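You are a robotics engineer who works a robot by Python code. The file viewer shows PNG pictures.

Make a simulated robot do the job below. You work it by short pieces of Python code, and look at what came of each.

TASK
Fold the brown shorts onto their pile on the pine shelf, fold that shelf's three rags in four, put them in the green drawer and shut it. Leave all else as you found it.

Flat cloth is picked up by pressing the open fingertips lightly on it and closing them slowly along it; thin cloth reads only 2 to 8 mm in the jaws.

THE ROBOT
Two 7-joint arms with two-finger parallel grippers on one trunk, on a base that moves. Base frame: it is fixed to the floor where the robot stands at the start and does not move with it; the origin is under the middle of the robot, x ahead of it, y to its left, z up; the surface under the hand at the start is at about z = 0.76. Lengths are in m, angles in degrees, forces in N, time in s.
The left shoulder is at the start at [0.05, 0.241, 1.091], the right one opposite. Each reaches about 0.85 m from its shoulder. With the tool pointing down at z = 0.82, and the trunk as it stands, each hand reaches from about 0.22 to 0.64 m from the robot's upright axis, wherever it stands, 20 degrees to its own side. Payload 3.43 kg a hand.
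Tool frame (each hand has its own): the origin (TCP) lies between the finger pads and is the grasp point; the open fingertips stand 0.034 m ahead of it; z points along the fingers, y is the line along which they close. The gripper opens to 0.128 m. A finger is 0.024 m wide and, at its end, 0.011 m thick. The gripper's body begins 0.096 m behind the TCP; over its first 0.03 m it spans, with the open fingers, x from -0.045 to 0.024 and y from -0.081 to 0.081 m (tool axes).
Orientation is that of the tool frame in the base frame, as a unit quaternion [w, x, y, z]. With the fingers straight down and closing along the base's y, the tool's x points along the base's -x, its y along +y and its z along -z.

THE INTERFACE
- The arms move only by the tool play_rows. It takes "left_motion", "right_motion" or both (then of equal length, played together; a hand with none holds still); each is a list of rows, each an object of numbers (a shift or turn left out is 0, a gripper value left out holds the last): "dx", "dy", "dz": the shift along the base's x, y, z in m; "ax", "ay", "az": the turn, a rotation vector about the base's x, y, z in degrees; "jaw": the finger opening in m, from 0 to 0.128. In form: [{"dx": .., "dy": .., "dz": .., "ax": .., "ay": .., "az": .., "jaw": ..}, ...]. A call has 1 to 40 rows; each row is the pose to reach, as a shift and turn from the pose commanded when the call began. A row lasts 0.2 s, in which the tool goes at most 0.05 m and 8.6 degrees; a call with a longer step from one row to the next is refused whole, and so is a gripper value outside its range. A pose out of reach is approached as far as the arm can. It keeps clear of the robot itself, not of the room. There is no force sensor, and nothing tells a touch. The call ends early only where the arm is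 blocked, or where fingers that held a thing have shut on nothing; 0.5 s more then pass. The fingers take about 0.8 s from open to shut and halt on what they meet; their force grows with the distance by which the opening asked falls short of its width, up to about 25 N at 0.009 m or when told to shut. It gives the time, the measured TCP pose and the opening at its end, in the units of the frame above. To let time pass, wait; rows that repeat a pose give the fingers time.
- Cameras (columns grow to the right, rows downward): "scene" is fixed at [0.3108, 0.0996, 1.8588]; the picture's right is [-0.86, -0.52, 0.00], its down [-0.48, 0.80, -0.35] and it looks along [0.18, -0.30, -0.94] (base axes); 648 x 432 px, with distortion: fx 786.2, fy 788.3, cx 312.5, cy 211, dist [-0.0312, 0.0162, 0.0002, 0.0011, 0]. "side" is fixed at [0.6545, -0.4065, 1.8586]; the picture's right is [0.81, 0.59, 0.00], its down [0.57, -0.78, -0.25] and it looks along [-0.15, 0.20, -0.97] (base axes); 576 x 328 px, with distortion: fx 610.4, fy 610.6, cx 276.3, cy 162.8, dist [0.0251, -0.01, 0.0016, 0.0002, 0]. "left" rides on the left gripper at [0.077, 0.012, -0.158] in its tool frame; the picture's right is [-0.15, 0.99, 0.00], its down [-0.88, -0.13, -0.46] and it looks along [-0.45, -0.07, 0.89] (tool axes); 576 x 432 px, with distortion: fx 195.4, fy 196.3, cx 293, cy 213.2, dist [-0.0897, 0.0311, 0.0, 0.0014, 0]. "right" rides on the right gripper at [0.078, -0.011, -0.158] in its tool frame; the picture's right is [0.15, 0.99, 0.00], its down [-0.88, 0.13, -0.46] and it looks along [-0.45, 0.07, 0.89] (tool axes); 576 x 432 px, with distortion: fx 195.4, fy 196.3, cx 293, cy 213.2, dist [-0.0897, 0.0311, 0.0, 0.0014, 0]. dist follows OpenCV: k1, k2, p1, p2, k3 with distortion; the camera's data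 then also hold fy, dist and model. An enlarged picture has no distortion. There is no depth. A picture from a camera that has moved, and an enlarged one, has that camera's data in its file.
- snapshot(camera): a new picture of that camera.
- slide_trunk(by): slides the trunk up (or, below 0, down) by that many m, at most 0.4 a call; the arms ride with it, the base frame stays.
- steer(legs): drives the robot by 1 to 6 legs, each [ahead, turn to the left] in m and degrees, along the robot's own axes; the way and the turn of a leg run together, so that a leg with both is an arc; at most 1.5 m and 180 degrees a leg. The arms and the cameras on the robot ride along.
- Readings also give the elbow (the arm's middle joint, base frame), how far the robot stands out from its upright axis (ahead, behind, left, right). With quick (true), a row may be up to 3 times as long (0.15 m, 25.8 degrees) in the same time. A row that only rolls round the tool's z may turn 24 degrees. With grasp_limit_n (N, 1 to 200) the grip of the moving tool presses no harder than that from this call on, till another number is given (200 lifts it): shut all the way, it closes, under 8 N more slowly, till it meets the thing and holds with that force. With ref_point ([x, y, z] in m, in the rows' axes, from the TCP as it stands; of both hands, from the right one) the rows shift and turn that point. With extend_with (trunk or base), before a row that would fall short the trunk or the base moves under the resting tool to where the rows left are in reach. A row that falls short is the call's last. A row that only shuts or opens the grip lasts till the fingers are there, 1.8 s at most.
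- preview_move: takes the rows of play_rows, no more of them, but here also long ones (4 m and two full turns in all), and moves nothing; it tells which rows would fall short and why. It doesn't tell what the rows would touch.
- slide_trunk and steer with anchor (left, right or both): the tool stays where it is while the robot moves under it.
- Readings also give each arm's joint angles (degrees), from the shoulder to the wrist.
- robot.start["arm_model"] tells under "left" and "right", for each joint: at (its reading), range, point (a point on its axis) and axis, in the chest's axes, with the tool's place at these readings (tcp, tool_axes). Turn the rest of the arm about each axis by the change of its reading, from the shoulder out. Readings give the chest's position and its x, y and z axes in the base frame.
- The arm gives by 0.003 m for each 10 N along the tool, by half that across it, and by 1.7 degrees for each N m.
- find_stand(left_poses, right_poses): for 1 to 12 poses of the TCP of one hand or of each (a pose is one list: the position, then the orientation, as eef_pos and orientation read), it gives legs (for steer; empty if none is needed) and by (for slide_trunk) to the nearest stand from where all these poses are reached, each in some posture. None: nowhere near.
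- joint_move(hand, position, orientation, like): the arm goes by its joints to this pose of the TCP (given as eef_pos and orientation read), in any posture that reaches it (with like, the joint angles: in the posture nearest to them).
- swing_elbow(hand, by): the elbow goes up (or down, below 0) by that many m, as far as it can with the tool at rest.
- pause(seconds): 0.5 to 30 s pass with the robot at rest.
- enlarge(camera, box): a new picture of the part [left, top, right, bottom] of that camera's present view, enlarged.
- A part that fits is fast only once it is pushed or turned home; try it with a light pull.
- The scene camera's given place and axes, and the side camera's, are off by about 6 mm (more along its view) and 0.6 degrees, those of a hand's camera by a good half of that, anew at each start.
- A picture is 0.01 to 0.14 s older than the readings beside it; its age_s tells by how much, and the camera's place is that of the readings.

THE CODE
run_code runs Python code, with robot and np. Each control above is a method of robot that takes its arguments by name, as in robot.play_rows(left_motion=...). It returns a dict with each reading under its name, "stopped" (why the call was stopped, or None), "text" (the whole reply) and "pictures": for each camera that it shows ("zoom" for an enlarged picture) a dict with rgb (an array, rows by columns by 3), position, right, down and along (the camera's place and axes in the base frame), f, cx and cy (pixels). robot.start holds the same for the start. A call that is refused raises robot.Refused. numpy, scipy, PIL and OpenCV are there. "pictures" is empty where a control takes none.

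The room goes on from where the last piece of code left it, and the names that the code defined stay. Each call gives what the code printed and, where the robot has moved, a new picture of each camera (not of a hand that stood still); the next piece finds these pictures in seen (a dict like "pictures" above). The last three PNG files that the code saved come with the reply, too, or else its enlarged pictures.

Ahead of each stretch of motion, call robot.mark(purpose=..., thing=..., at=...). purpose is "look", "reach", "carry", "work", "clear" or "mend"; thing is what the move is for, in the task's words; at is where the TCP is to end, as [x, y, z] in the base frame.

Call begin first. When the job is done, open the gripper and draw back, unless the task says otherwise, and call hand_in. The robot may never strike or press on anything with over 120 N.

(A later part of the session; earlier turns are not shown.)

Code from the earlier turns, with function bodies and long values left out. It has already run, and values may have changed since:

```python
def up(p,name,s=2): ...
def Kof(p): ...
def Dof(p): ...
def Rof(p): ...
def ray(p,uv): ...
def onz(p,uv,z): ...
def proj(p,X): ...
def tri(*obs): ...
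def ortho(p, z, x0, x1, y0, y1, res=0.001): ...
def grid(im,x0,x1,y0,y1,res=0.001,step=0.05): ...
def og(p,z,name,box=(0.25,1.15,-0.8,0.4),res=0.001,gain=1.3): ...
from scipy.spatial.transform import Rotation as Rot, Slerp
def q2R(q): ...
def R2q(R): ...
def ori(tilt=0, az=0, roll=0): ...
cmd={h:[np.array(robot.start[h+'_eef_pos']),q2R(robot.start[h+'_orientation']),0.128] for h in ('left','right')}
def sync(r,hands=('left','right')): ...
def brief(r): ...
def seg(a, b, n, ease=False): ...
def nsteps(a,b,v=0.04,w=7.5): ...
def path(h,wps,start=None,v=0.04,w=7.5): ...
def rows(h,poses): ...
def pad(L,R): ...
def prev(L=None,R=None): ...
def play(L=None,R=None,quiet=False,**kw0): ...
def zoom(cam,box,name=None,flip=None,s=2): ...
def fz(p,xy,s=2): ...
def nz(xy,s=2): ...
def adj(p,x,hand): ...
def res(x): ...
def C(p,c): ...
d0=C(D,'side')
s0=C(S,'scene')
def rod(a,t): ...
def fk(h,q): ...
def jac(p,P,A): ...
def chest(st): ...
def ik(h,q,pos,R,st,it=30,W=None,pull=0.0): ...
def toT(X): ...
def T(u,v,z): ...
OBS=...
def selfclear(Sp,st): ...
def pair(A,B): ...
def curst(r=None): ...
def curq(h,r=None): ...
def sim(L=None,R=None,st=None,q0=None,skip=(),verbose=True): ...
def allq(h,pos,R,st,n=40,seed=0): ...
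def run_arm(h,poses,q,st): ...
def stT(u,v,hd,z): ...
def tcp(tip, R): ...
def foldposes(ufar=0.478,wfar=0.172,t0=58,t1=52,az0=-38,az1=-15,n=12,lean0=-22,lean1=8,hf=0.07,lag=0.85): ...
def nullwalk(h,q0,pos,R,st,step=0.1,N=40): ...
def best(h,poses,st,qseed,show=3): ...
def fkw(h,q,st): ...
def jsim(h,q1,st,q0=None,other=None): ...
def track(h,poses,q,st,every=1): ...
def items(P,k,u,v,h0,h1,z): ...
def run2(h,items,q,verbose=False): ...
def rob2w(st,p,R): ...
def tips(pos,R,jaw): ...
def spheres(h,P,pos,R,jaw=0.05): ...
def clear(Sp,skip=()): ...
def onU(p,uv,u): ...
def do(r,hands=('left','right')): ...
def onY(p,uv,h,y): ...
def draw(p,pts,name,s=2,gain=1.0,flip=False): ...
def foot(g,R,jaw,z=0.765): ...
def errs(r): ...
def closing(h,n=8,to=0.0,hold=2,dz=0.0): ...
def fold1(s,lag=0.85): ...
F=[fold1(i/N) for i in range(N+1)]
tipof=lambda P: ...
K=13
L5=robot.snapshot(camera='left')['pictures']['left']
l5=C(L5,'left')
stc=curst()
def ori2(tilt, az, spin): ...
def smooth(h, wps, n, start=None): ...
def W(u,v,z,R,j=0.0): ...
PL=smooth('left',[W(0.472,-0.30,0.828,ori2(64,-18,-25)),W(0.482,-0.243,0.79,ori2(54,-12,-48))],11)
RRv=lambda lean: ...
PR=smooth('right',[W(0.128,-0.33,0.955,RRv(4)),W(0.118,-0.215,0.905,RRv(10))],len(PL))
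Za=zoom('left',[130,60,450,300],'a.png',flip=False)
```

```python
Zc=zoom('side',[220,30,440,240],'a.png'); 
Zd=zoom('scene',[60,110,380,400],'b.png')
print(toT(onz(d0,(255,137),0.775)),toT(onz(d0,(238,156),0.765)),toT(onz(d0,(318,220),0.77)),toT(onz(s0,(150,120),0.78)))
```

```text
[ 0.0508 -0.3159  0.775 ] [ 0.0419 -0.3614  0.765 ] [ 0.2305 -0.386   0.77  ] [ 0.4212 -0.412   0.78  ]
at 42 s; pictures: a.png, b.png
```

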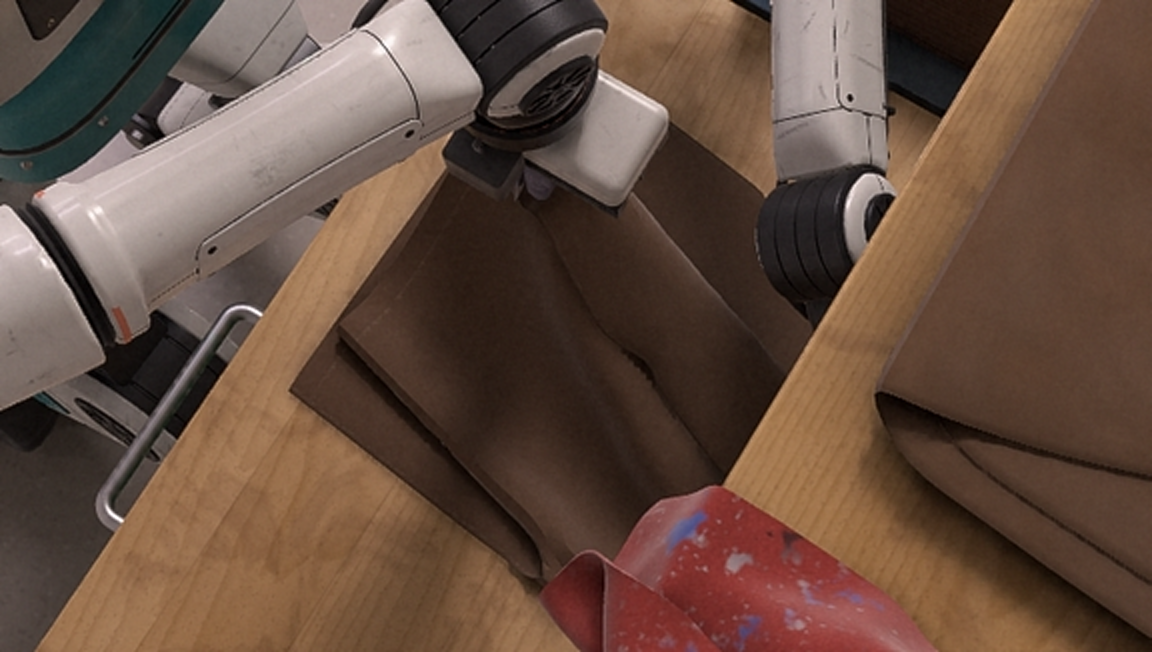

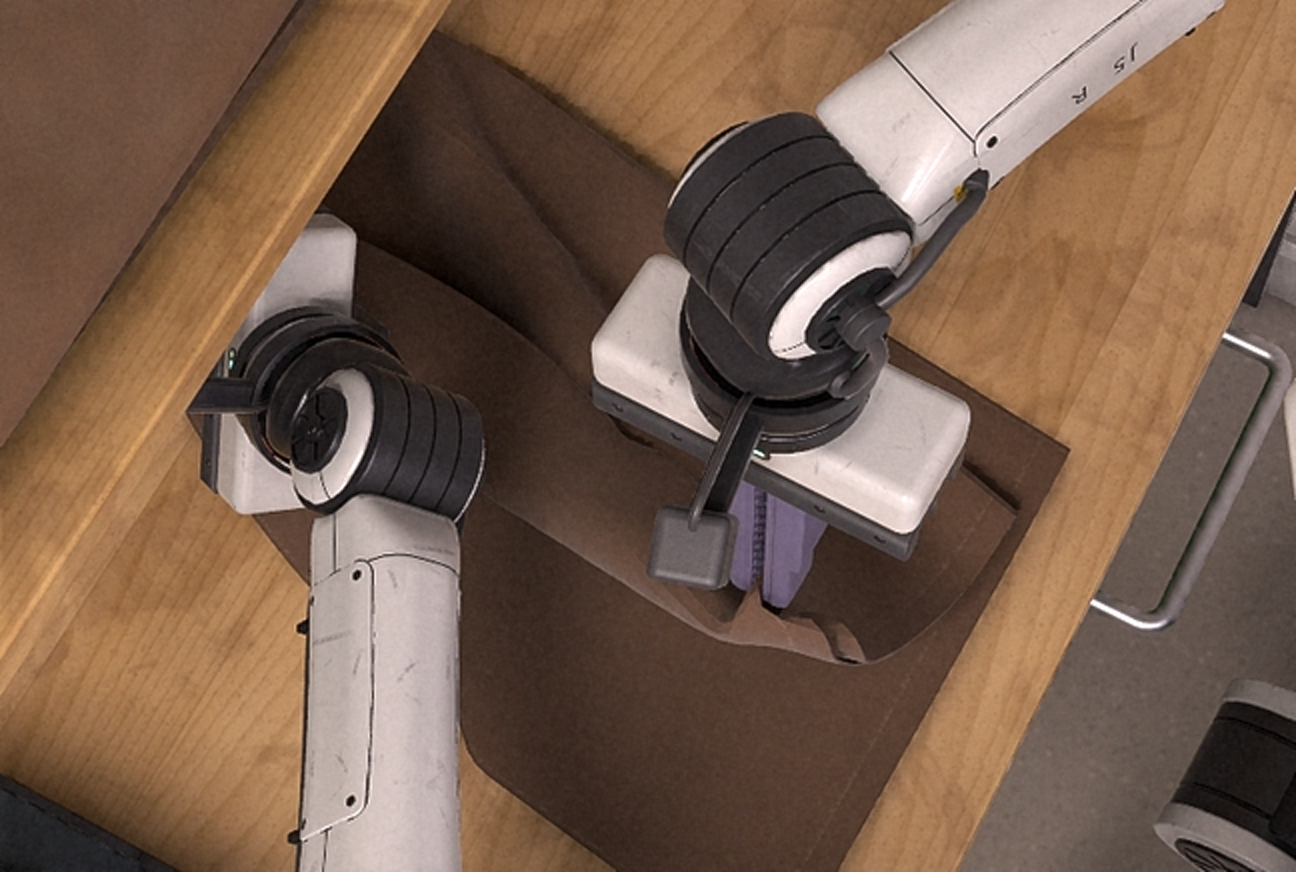

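```python
PR=smooth('right',[W(0.098,-0.175,0.84,RRv(8)),W(0.082,-0.145,0.787,RRv(6))],7)
PL=seg(cmd['left'],W(0.484,-0.236,0.79,ori2(54,-12,-48)),len(PR))
q_,w=sim(L=PL,R=PR); print(w['pair'],np.linalg.norm(tipof(PL[-1])-tipof(PR[-1])))
if w['pair'][0]>0.012:
    robot.mark(purpose='work',thing='brown shorts',at=[float(a) for a in PR[-1][0]])
    r=play(L=PL,R=PR)
    Zd=zoom('scene',[60,110,380,400],'b.png')
```

```text
{'l.box': (0.032, 6), 'pair': (0.026, 6)} n 7
  q {'left': array([  94.,   10., -103.,   65., -129.,   45.,  112.]), 'right': array([ 127.,    2., -113.,  100.,  -52.,   61.,  -11.])}
(0.026, 6) 0.41218199863652466
t 43.9 stopped None base [0.092, -0.0794, 1.5] chest [0.0889, -0.0803, 0.9805] out [0.77, 0.28, 0.35, 0.3]
  left [0.8226, -0.056, 0.8094] z_t [ 0.79 -0.17 -0.59] gap 0.0024 elbow [0.44, 0.207, 0.996] q [93.7, 10.4, -103.1, 65.4, -129.0, 45.0, 112.0]
  right [0.4436, -0.0055, 0.8207] z_t [-0.    0.1  -0.99] gap 0.0038 elbow [0.397, -0.307, 1.162] q [127.3, 2.2, -113.3, 99.8, -52.5, 61.0, -10.8]
at 44 s; pictures: scene, right, left, side, b.png
```

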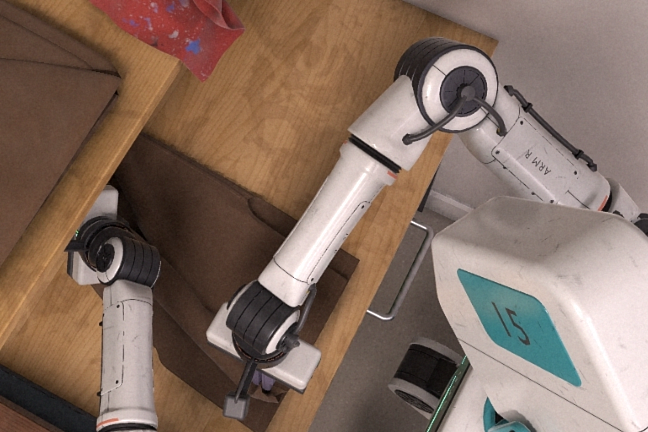

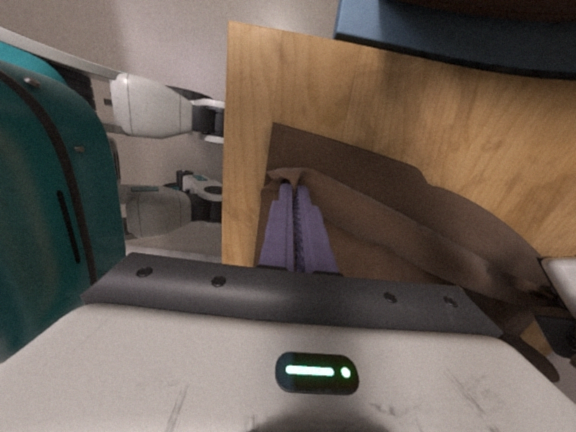

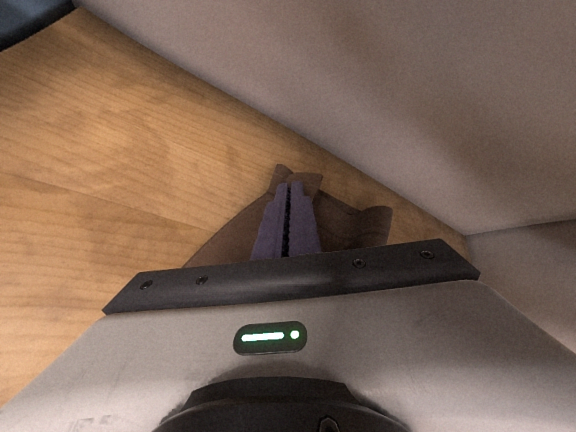

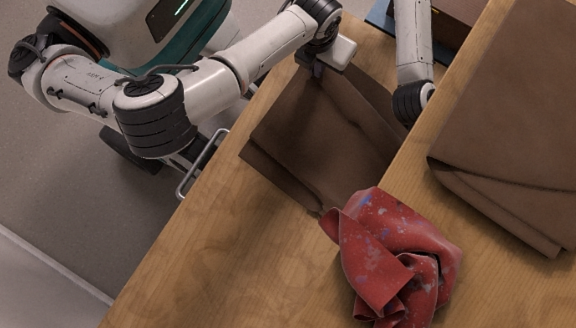

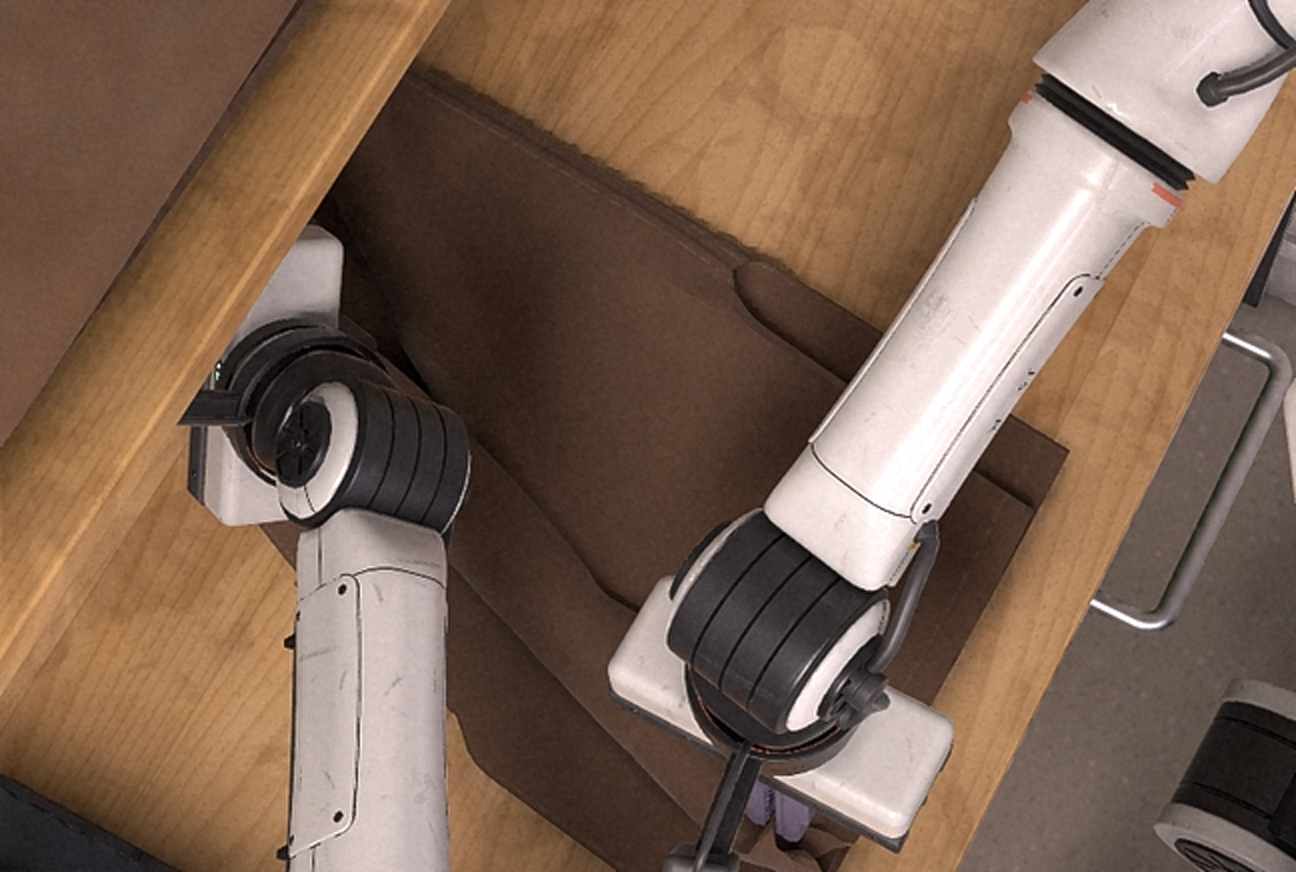

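```python
def opening(h,j,n=2):
    p,R,j0=cmd[h]; return [(p+np.array([0,0,0.002*(i+1)]),R,j) for i in range(n)]
oL=opening('left',0.03,3); oR=opening('right',0.04,3)
PL=oL+smooth('left',[W(0.45,-0.20,0.83,ori2(56,-15,-35),0.04),W(0.37,-0.13,0.88,ori2(58,-25,-5),0.05)],9,start=oL[-1])
PR=oR+smooth('right',[W(0.082,-0.15,0.85,RRv(6),0.05),W(0.09,-0.33,0.92,RRv(6),0.055)],9,start=oR[-1])
q_,w=sim(L=PL,R=PR); print(w['pair'])
```

```text
{'l.shelf': (0.017, 11), 'l.box': (0.032, 0), 'l.pile': (0.043, 10), 'pair': (0.026, 0)} n 12
  q {'left': array([ 117.,   44., -116.,  108., -124.,   35.,   68.]), 'right': array([ 139.,   35., -110.,  106.,  -47.,   85.,  -29.])}
(0.026, 0)
at 44 s; pictures: none, as the robot has not moved
```

```python
PL=oL+smooth('left',[W(0.47,-0.205,0.825,ori2(58,-13,-38),0.04),W(0.43,-0.13,0.86,ori2(62,-12,-15),0.05)],9,start=oL[-1])
q_,w=sim(L=PL,R=PR); print(w['pair'])
if min(v[0] for k,v in w.items() if k.split('.')[-1] in OBS or k=='pair')>0.02:
    robot.mark(purpose='clear',thing='brown shorts',at=[float(a) for a in PL[-1][0]])
    r=play(L=PL,R=PR)
    Zd=zoom('scene',[40,110,380,432],'b.png')
    Za=zoom('right',[200,0,576,280],'a.png',flip=False)
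```

```text
{'l.shelf': (0.045, 11), 'l.box': (0.032, 0), 'pair': (0.026, 0)} n 12
  q {'left': array([ 108.,   34., -112.,   98., -141.,   45.,   96.]), 'right': array([ 139.,   35., -110.,  106.,  -47.,   85.,  -29.])}
(0.026, 0)
t 46.8 stopped None base [0.092, -0.0794, 1.5] chest [0.089, -0.0801, 0.9806] out [0.71, 0.28, 0.47, 0.47]
  left [0.7586, 0.0466, 0.8753] z_t [ 0.86 -0.18 -0.47] gap 0.0504 elbow [0.384, 0.328, 1.055] q [107.9, 34.3, -112.9, 98.6, -141.5, 45.0, 97.2]
  right [0.4646, -0.1894, 0.9545] z_t [-0.01  0.11 -0.99] gap 0.0539 elbow [0.327, -0.481, 1.174] q [138.9, 35.8, -109.9, 106.6, -47.3, 85.0, -28.9]
at 47 s; pictures: scene, right, left, side, b.png, a.png
```

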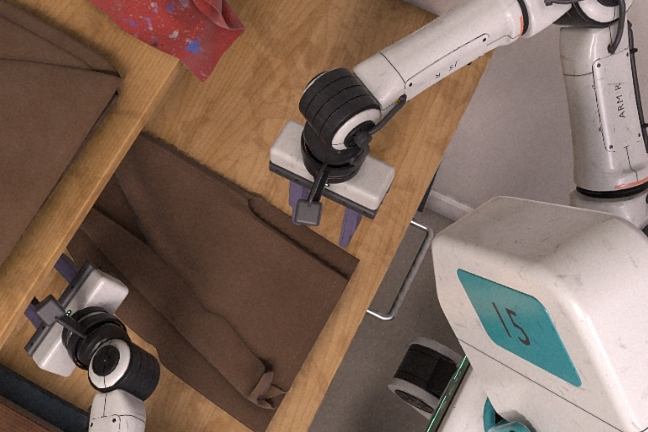

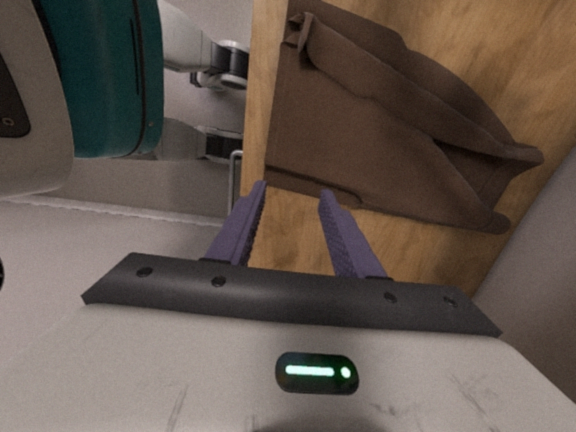

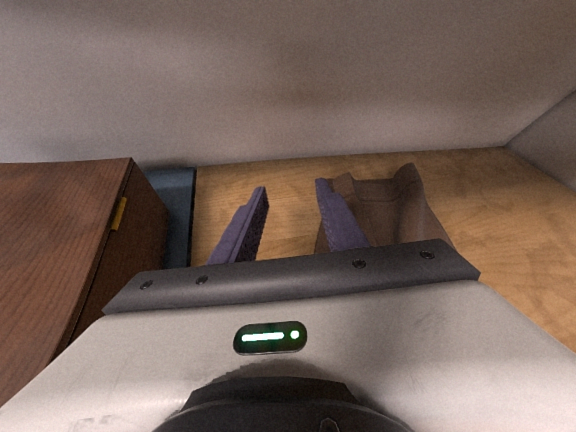

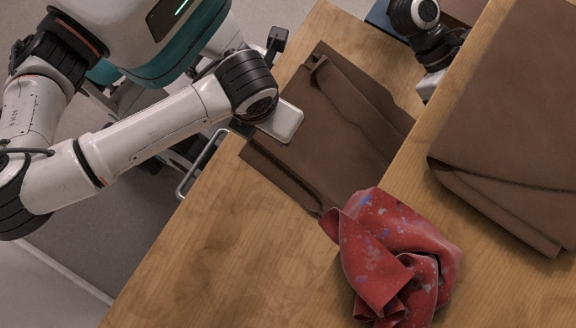

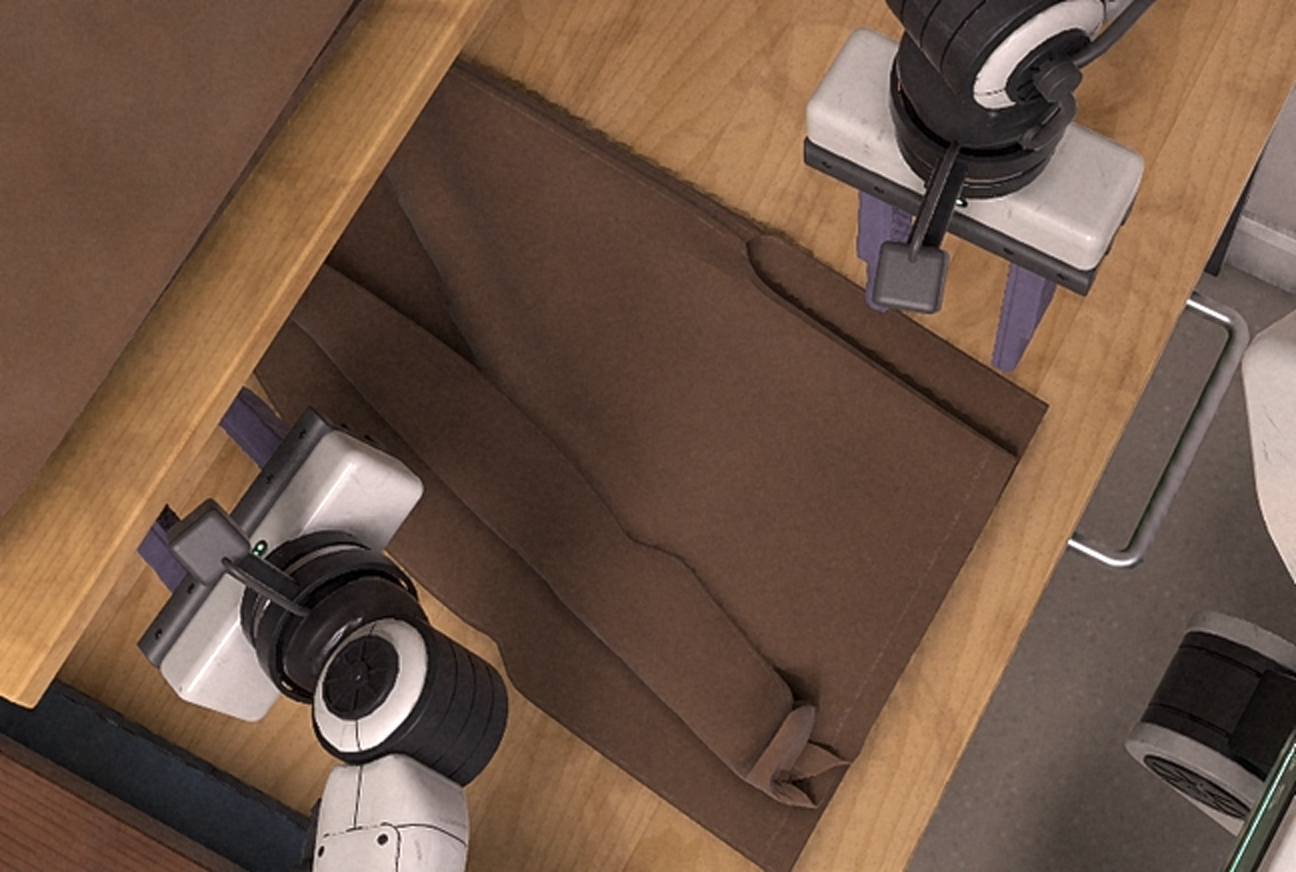

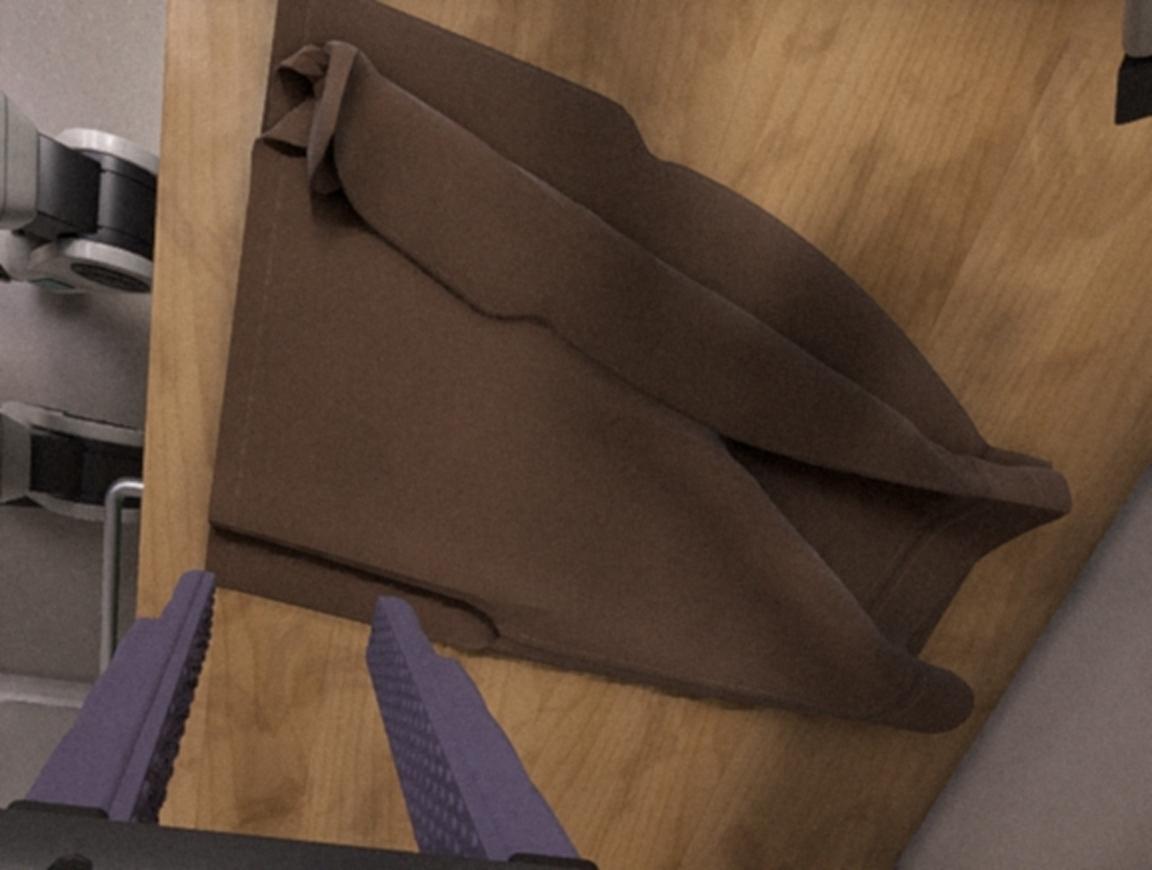

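```python
Zs_=zoom('side',[280,35,430,175],'a.png'); 
Zl_=zoom('left',[300,140,470,260],'b.png',flip=False)
Zr_=zoom('right',[270,0,420,110],'c.png',flip=False)
za=C(Za,'right');zd=C(Zd,'scene')
def triT(*o):
    X,e=tri(*o); return toT(X).round(4),np.round(e,4)
print('notch1',triT((za,nz((552,323))),(zd,nz((632,538)))),'notch2',triT((za,nz((487,315))),(zd,nz((690,560)))))
print('corner',triT((za,nz((255,138))),(zd,nz((850,763)))),'inner',triT((za,nz((212,520))),(zd,nz((1015,456)))))
print('low notch',triT((za,nz((653,158))),(zd,nz((498,643)))))
```

```text
notch1 (array([ 0.2024, -0.1947,  0.7909]), array([0.0034, 0.0034])) notch2 (array([ 0.1694, -0.1971,  0.7924]), array([0.0025, 0.0025]))
corner (array([ 0.0489, -0.1434,  0.7868]), array([0.0006, 0.0006])) inner (array([ 0.0446, -0.3169,  0.7952]), array([0.0025, 0.0025]))
low notch (array([ 0.2378, -0.1179,  0.7765]), array([0.0014, 0.0014]))
at 47 s; pictures: a.png, b.png, c.png
```

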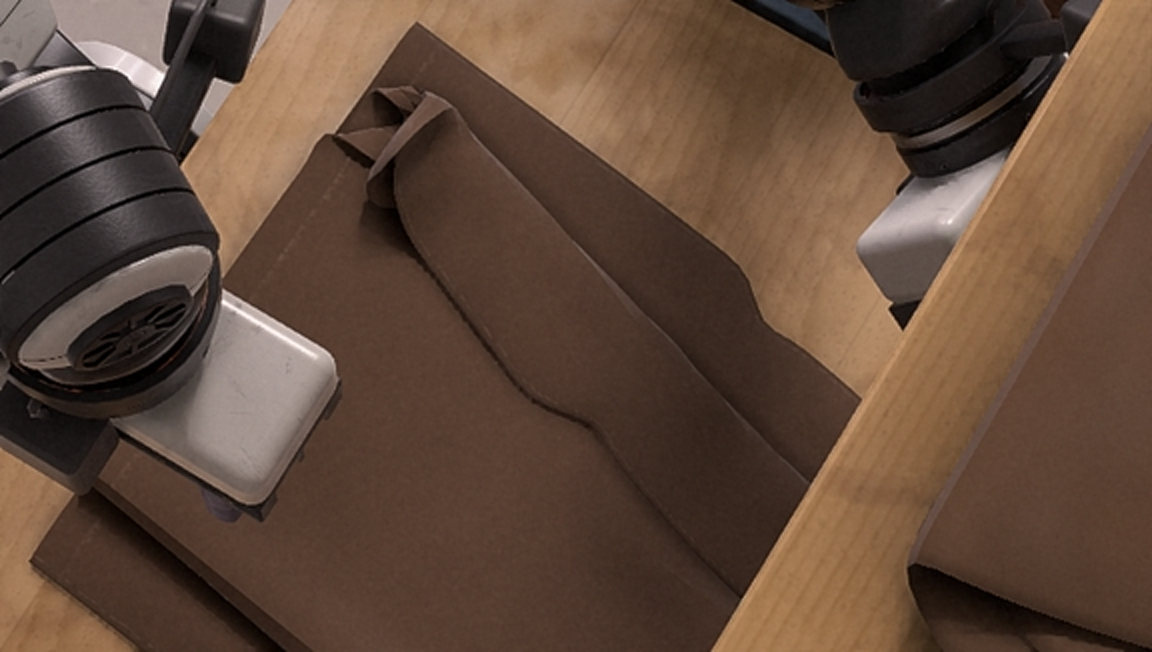

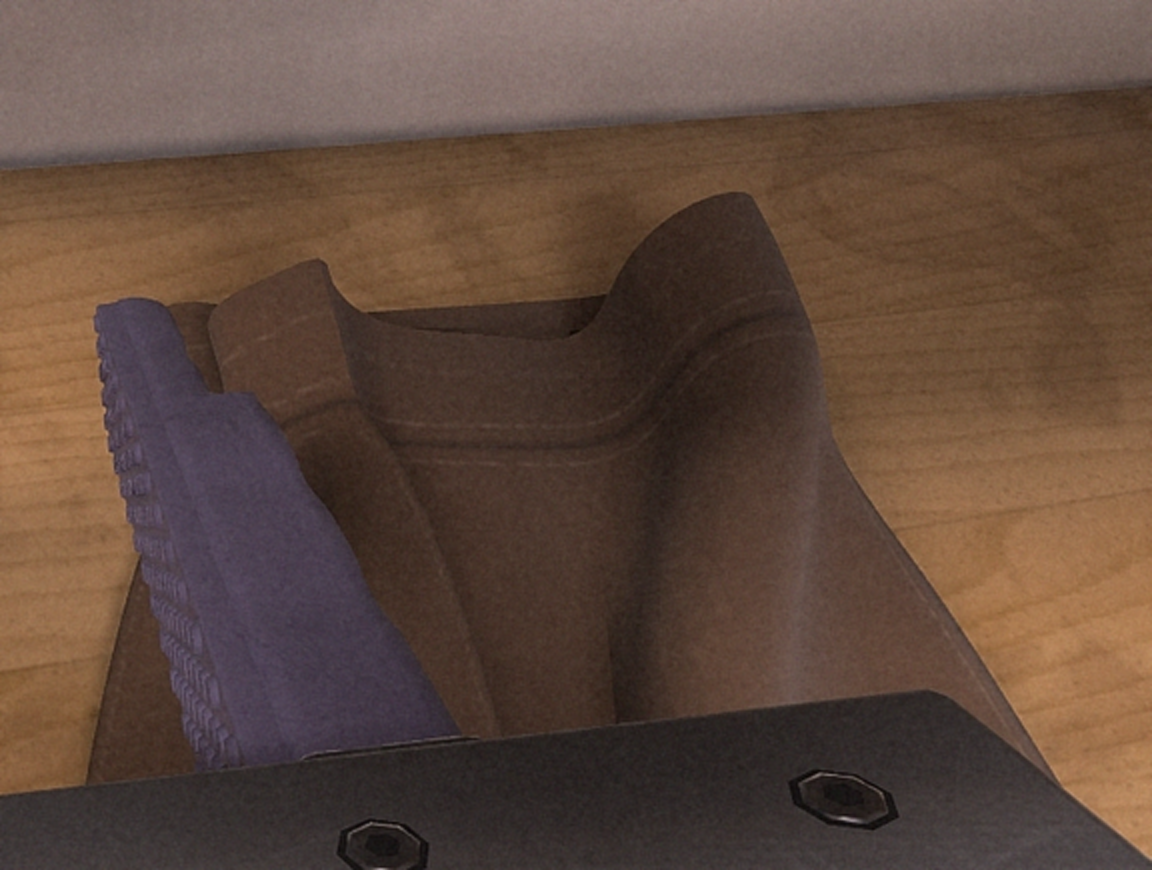

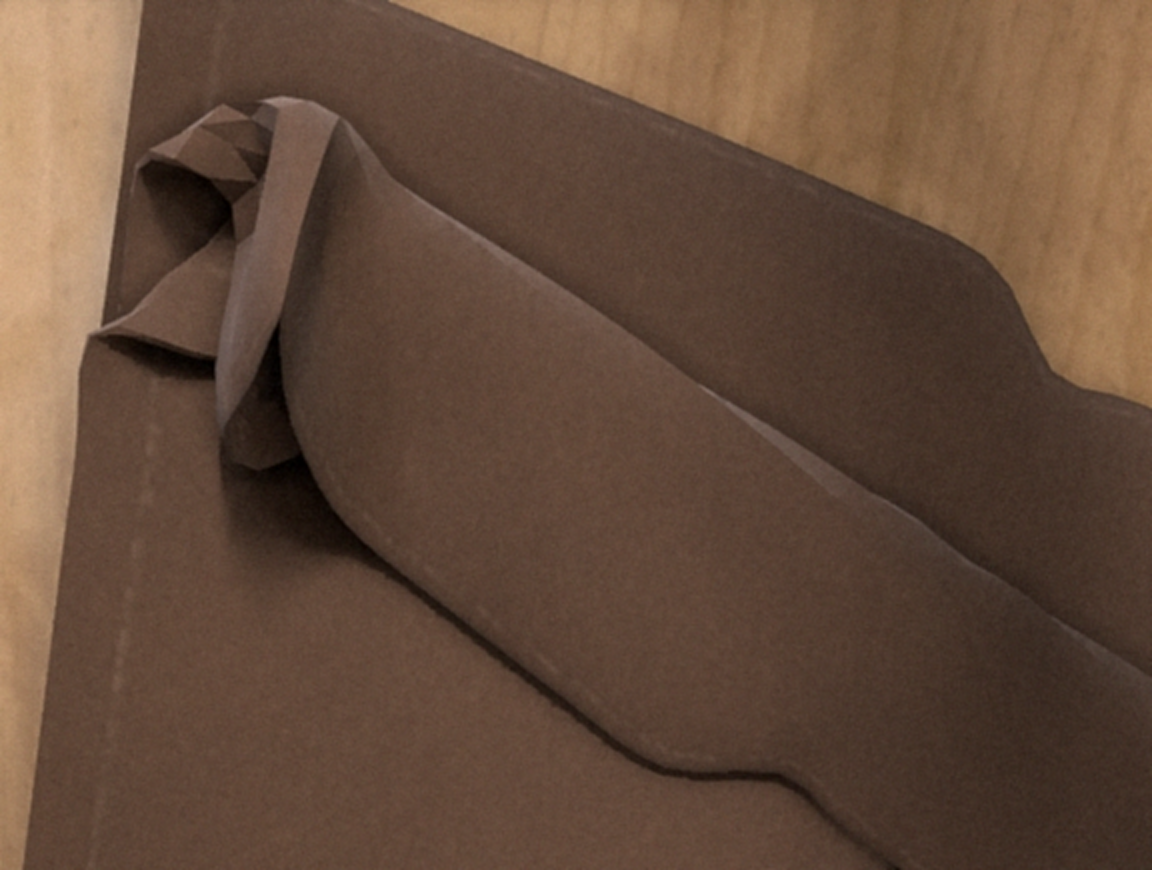

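```python
zs_=C(Zs_,'side');zl_=C(Zl_,'left');zr_=C(Zr_,'right')
def dens(poly,n=40):
    poly=np.array(poly,float); return np.vstack([poly[i]+(poly[i+1]-poly[i])*s for i in range(len(poly)-1) for s in np.linspace(0,1,n,endpoint=False)]+[poly[-1]])
def curvetri(pa,A,pb,B):
    RB=[ray(pb,nz(b)) for b in dens(B)]; out=[]
    for a in A:
        o,d=ray(pa,nz(a)); bst=None
        for o2,d2 in RB:
            n=np.cross(d,d2); dist=abs((o2-o)@n)/np.linalg.norm(n)
            if bst is None or dist<bst[0]: bst=(dist,o+d*(np.cross(o2-o,d2)@n)/(n@n))
        out.append(np.r_[toT(bst[1]),bst[0]])
    return np.array(out)
edgeR=[(335,175),(375,230),(487,315),(552,323),(630,383),(720,438),(830,472),(950,492),(1065,510)]
print(curvetri(zl_,[(322,263),(355,400),(440,570),(495,735)],za,edgeR))
print('notch2',triT((zr_,nz((655,765))),(zs_,nz((533,400)))),'notch1',triT((zr_,nz((785,772))),(zs_,nz((590,422)))))
print('corner',triT((zr_,nz((90,335))),(zs_,nz((332,135)))),'pleat end',triT((zr_,nz((222,440))),(zs_,nz((368,190)))),'pleat start',triT((zr_,nz((335,118))),(zs_,nz((447,100)))),'hemfold',triT((zr_,nz((137,163))),(zs_,nz((375,92)))))
print('low notch',triT((zr_,nz((1053,373))),(zs_,nz((763,320)))),'low corner',toT(onz(zs_,nz((417,22)),0.763)))
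print('fold line',[toT(onz(zs_,nz(x),0.775))[:2].round(3) for x in [(470,130),(560,230),(640,310),(740,415),(808,480)]])
print('edge',[toT(onz(zs_,nz(x),0.775))[:2].round(3) for x in [(405,230),(470,320),(533,400),(590,422),(660,520),(738,595)]])
print('edge sc',[toT(onz(zd,nz(x),0.78))[:2].round(3) for x in [(790,690),(690,560),(632,538),(560,440),(470,355),(400,310),(330,265)]])
print('loop',triT((zl_,nz((740,195))),(za,nz((965,685)))))
```

```text
[[ 0.5001 -0.2459  0.8137  0.0033]
 [ 0.4654 -0.2443  0.8021  0.0002]
 [ 0.4168 -0.244   0.8011  0.0002]
 [ 0.3805 -0.243   0.793   0.    ]]
notch2 (array([ 0.1777, -0.1949,  0.77  ]), array([0.0026, 0.0026])) notch1 (array([ 0.2024, -0.1946,  0.781 ]), array([0.0025, 0.0025]))
corner (array([ 0.0489, -0.1414,  0.7747]), array([0.0025, 0.0025])) pleat end (array([ 0.0764, -0.1581,  0.7856]), array([0.0028, 0.0028])) pleat start (array([ 0.089 , -0.125 ,  0.8223]), array([0.001, 0.001])) hemfold (array([ 0.0571, -0.1243,  0.7953]), array([0.0026, 0.0026]))
low notch (array([ 0.2388, -0.1181,  0.7738]), array([0.0021, 0.0021])) low corner [ 0.0504 -0.0771  0.763 ]
fold line [array([ 0.096, -0.112]), array([ 0.15 , -0.131]), array([ 0.195, -0.143]), array([ 0.251, -0.161]), array([ 0.287, -0.17 ])]
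edge [array([ 0.096, -0.164]), array([ 0.139, -0.183]), array([ 0.178, -0.199]), array([ 0.202, -0.195]), array([ 0.246, -0.216]), array([ 0.287, -0.226])]
edge sc [array([ 0.092, -0.163]), array([ 0.169, -0.198]), array([ 0.202, -0.195]), array([ 0.261, -0.224]), array([ 0.327, -0.243]), array([ 0.374, -0.248]), array([ 0.421, -0.253])]
loop (array([ 0.4845, -0.3445,  0.8309]), array([0.0064, 0.0064]))
at 47 s; pictures: none, as the robot has not moved
```

```python
Z1=zoom('right',[255,135,385,232],'a.png',flip=False)
Z2=zoom('side',[230,125,340,230],'b.png')
Z3=zoom('scene',[235,180,370,300],'c.png')
```

```text
at 47 s; pictures: a.png, b.png, c.png
```

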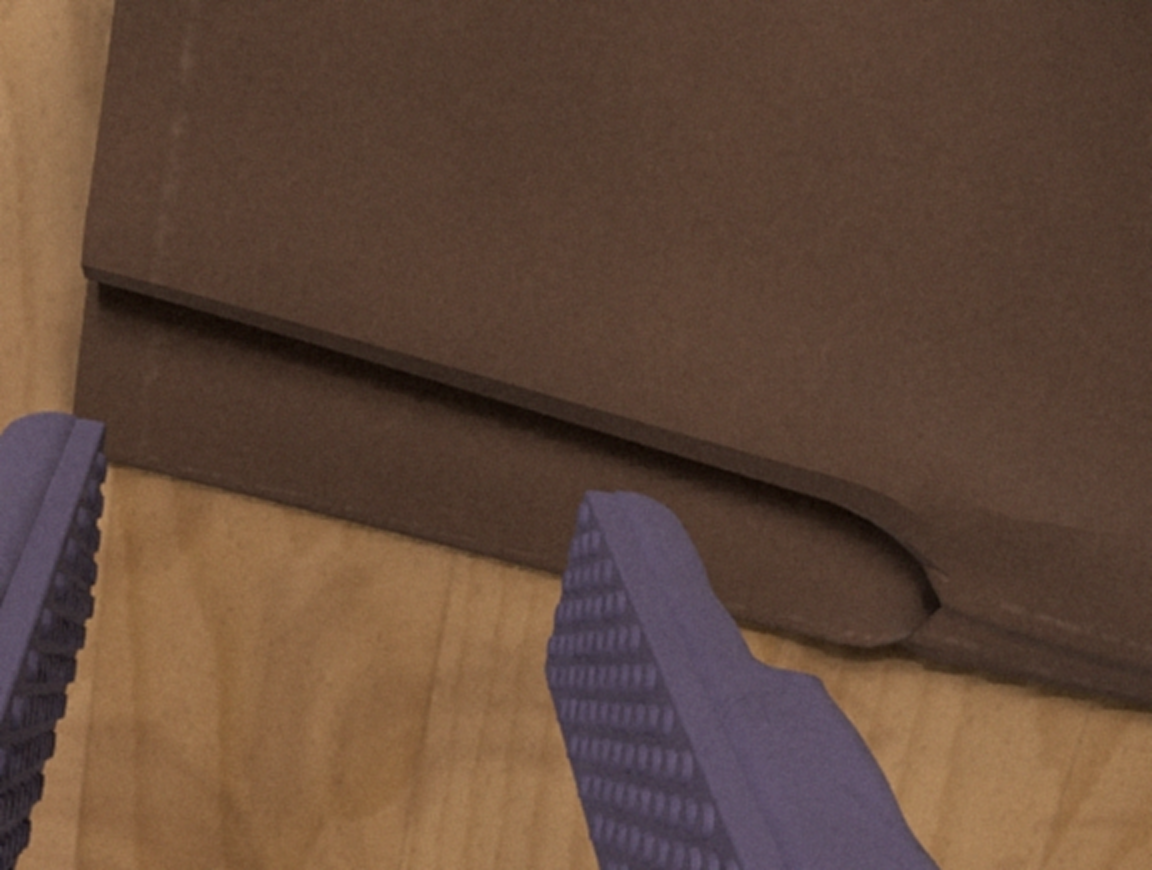

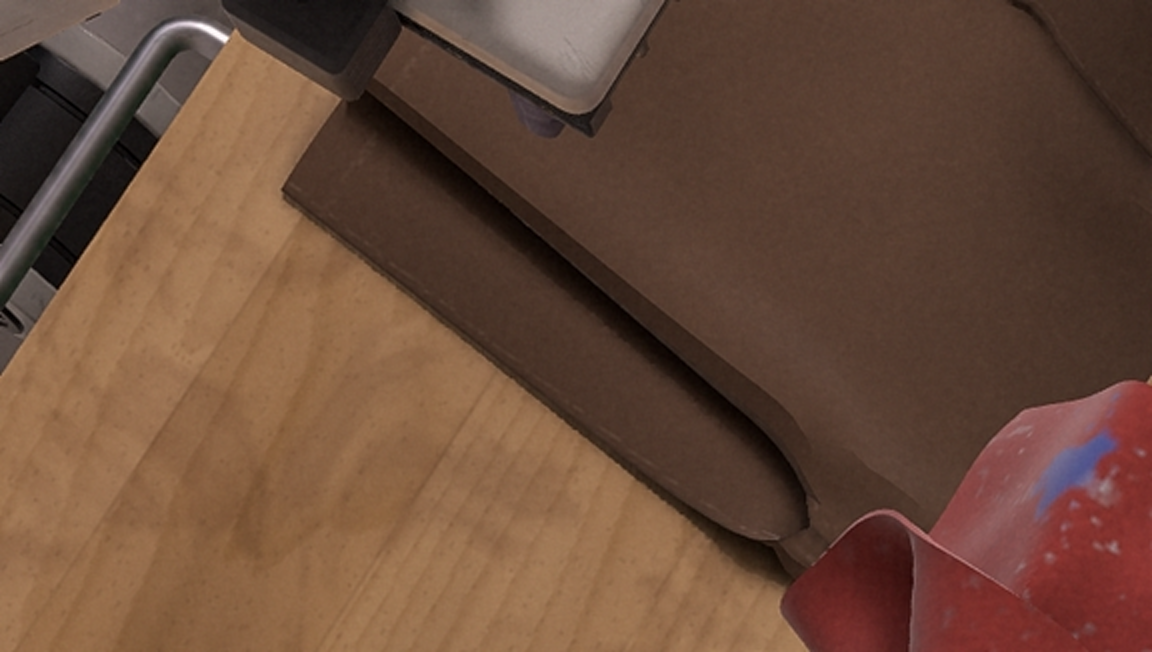

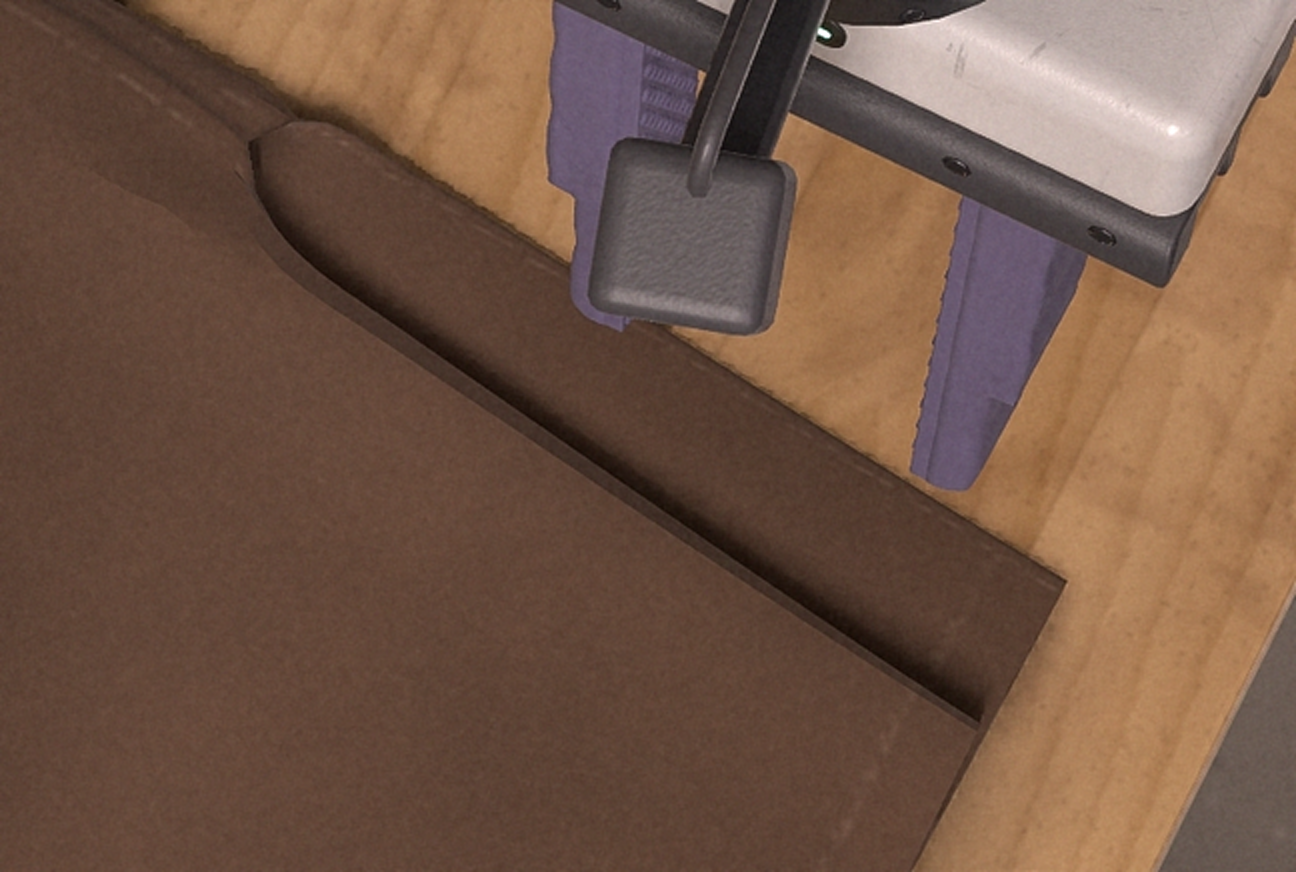

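```python
def Wt(u,v,z,R,j=0.0): return (tcp(T(u,v,z),R),R,j)
Rp1=ori(42,62,180); Rp2=ori(36,80,180); Rp3=ori(28,94,180)
PRa=smooth('right',[Wt(0.24,-0.31,0.85,ori(32,72,180),0.01),Wt(0.375,-0.28,0.815,Rp1),Wt(0.385,-0.272,0.775,Rp1)],0)
PRb=smooth('right',[Wt(0.385,-0.20,0.774,Rp1),Wt(0.36,-0.168,0.773,Rp1),Wt(0.28,-0.14,0.772,Rp2)],10,start=PRa[-1])
PRc=smooth('right',[Wt(0.19,-0.115,0.772,Rp2),Wt(0.10,-0.09,0.772,Rp3),Wt(0.04,-0.07,0.775,Rp3)],12,start=PRb[-1])
RLs=ori(30,-85.7,180)
PL=smooth('left',[Wt(0.33,-0.08,0.90,ori(55,-35,180),0.05),Wt(0.20,-0.02,0.95,ori(35,-70,180),0.055),Wt(0.16,0.08,1.02,RLs,0.055)],0)
print(len(PL),len(PRa))
q_,w=sim(L=PL,R=PRa); print(w['pair'])
q2_,w=sim(L=[PL[-1]],R=PRb+PRc,q0=q_); print(w['pair'])
```

```text
16 11
{'l.shelf': (0.007, 3), 'l.box': (0.025, 0), 'l.pile': (0.036, 3), 'r.shelf': (-0.002, 7), 'r.red': (-0.04, 7), 'r.pile': (0.04, 7)} n 16
  q {'left': array([ 141.,   60., -111.,   78.,  -41.,  104.,  -58.]), 'right': array([ 102.,   27., -112.,   68.,  -51.,   42.,  -35.])}
(0.201, 0)
{'r.red': (0.026, 9)} n 22
  q {'left': array([ 141.,   60., -111.,   78.,  -41.,  104.,  -58.]), 'right': array([ 126.,    5., -115.,  113.,  -59.,   32.,   -2.])}
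(0.164, 20)
at 47 s; pictures: none, as the robot has not moved
```

```python
Rp1=ori(50,58,180); Rp2=ori(42,76,180); Rp3=ori(30,94,180)
PRa=smooth('right',[Wt(0.17,-0.30,0.835,ori(40,72,180),0.02),Wt(0.28,-0.28,0.82,ori(50,60,180),0.0),Wt(0.375,-0.275,0.812,Rp1),Wt(0.385,-0.270,0.775,Rp1)],0)
PRb=smooth('right',[Wt(0.385,-0.20,0.774,Rp1),Wt(0.36,-0.168,0.773,Rp1),Wt(0.28,-0.14,0.772,Rp2)],10,start=PRa[-1])
PRc=smooth('right',[Wt(0.19,-0.115,0.772,Rp2),Wt(0.10,-0.09,0.772,Rp3),Wt(0.04,-0.07,0.775,Rp3)],12,start=PRb[-1])
for wps in ([Wt(0.30,-0.09,0.89,ori(58,-12,180),0.05),Wt(0.19,-0.03,0.94,ori(42,-30,180),0.055),Wt(0.16,0.05,1.0,ori(30,-60,180),0.055)],
            [Wt(0.30,-0.11,0.89,ori(52,-10,180),0.05),Wt(0.19,-0.05,0.93,ori(32,-15,180),0.055),Wt(0.16,0.05,1.0,ori(25,-30,150),0.055)]):
    PL=smooth('left',wps,0); print(len(PL),len(PRa))
    q_,w=sim(L=PL,R=PRa); print(w['pair'])
    q2_,w=sim(L=[PL[-1]],R=PRb+PRc,q0=q_); print(w['pair'])
```

```text
13 14
{'l.shelf': (0.035, 0), 'l.box': (0.033, 0), 'r.wallR': (0.035, 6), 'r.red': (0.018, 11)} n 14
  q {'left': array([ 146.,   67., -110.,   98.,  -50.,   91.,  -24.]), 'right': array([  99.,   33., -110.,   77.,  -56.,   30.,  -29.])}
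(0.184, 2)
{'r.red': (0.04, 9)} n 22
  q {'left': array([ 146.,   67., -110.,   98.,  -50.,   91.,  -24.]), 'right': array([ 124.,    7., -114.,  114.,  -63.,   32.,    0.])}
(0.125, 20)
15 14
{'l.shelf': (0.026, 1), 'l.box': (0.04, 0), 'r.wallR': (0.035, 6), 'r.red': (0.018, 11)} n 15
  q {'left': array([ 145.,   65., -103.,  107.,  -62.,   93.,  -15.]), 'right': array([  99.,   33., -110.,   77.,  -56.,   30.,  -29.])}
(0.158, 3)
{'r.red': (0.04, 9)} n 22
  q {'left': array([ 145.,   65., -103.,  107.,  -62.,   93.,  -15.]), 'right': array([ 124.,    7., -114.,  114.,  -63.,   32.,    0.])}
(0.121, 19)
at 47 s; pictures: none, as the robot has not moved
```

```python
PL=smooth('left',[Wt(0.30,-0.09,0.89,ori(58,-12,180),0.05),Wt(0.19,-0.03,0.94,ori(42,-30,180),0.055),Wt(0.16,0.05,1.0,ori(30,-60,180),0.055)],0)
robot.mark(purpose='mend',thing='brown shorts',at=[float(a) for a in PRc[-1][0]])
r=play(L=PL,R=PRa+PRb); errs(r)
Zd=zoom('scene',[40,110,380,432],'b.png')
Za=zoom('right',[130,40,460,290],'a.png',flip=False)
```

```text
t 52.0 stopped None base [0.092, -0.0794, 1.5] chest [0.089, -0.0802, 0.9811] out [0.6, 0.28, 0.58, 0.4]
  left [0.4968, 0.2132, 1.034] z_t [ 0.25 -0.44 -0.87] gap 0.0536 elbow [0.21, 0.443, 1.09] q [144.7, 67.2, -109.0, 98.6, -50.5, 90.9, -23.7]
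  right [0.6341, -0.0039, 0.8043] z_t [ 0.17  0.65 -0.74] gap 0.0 elbow [0.437, -0.404, 1.0481] q [104.4, 20.6, -111.1, 84.6, -57.8, 35.8, -25.0]
left meas-cmd [-0.0005 -0.0014 -0.0004] [-0.1  0.1 -0.3]
right meas-cmd [-0.0001 -0.0012  0.0003] [ 0.1 -0.1 -0.1]
at 52 s; pictures: scene, right, left, side, b.png, a.png
```

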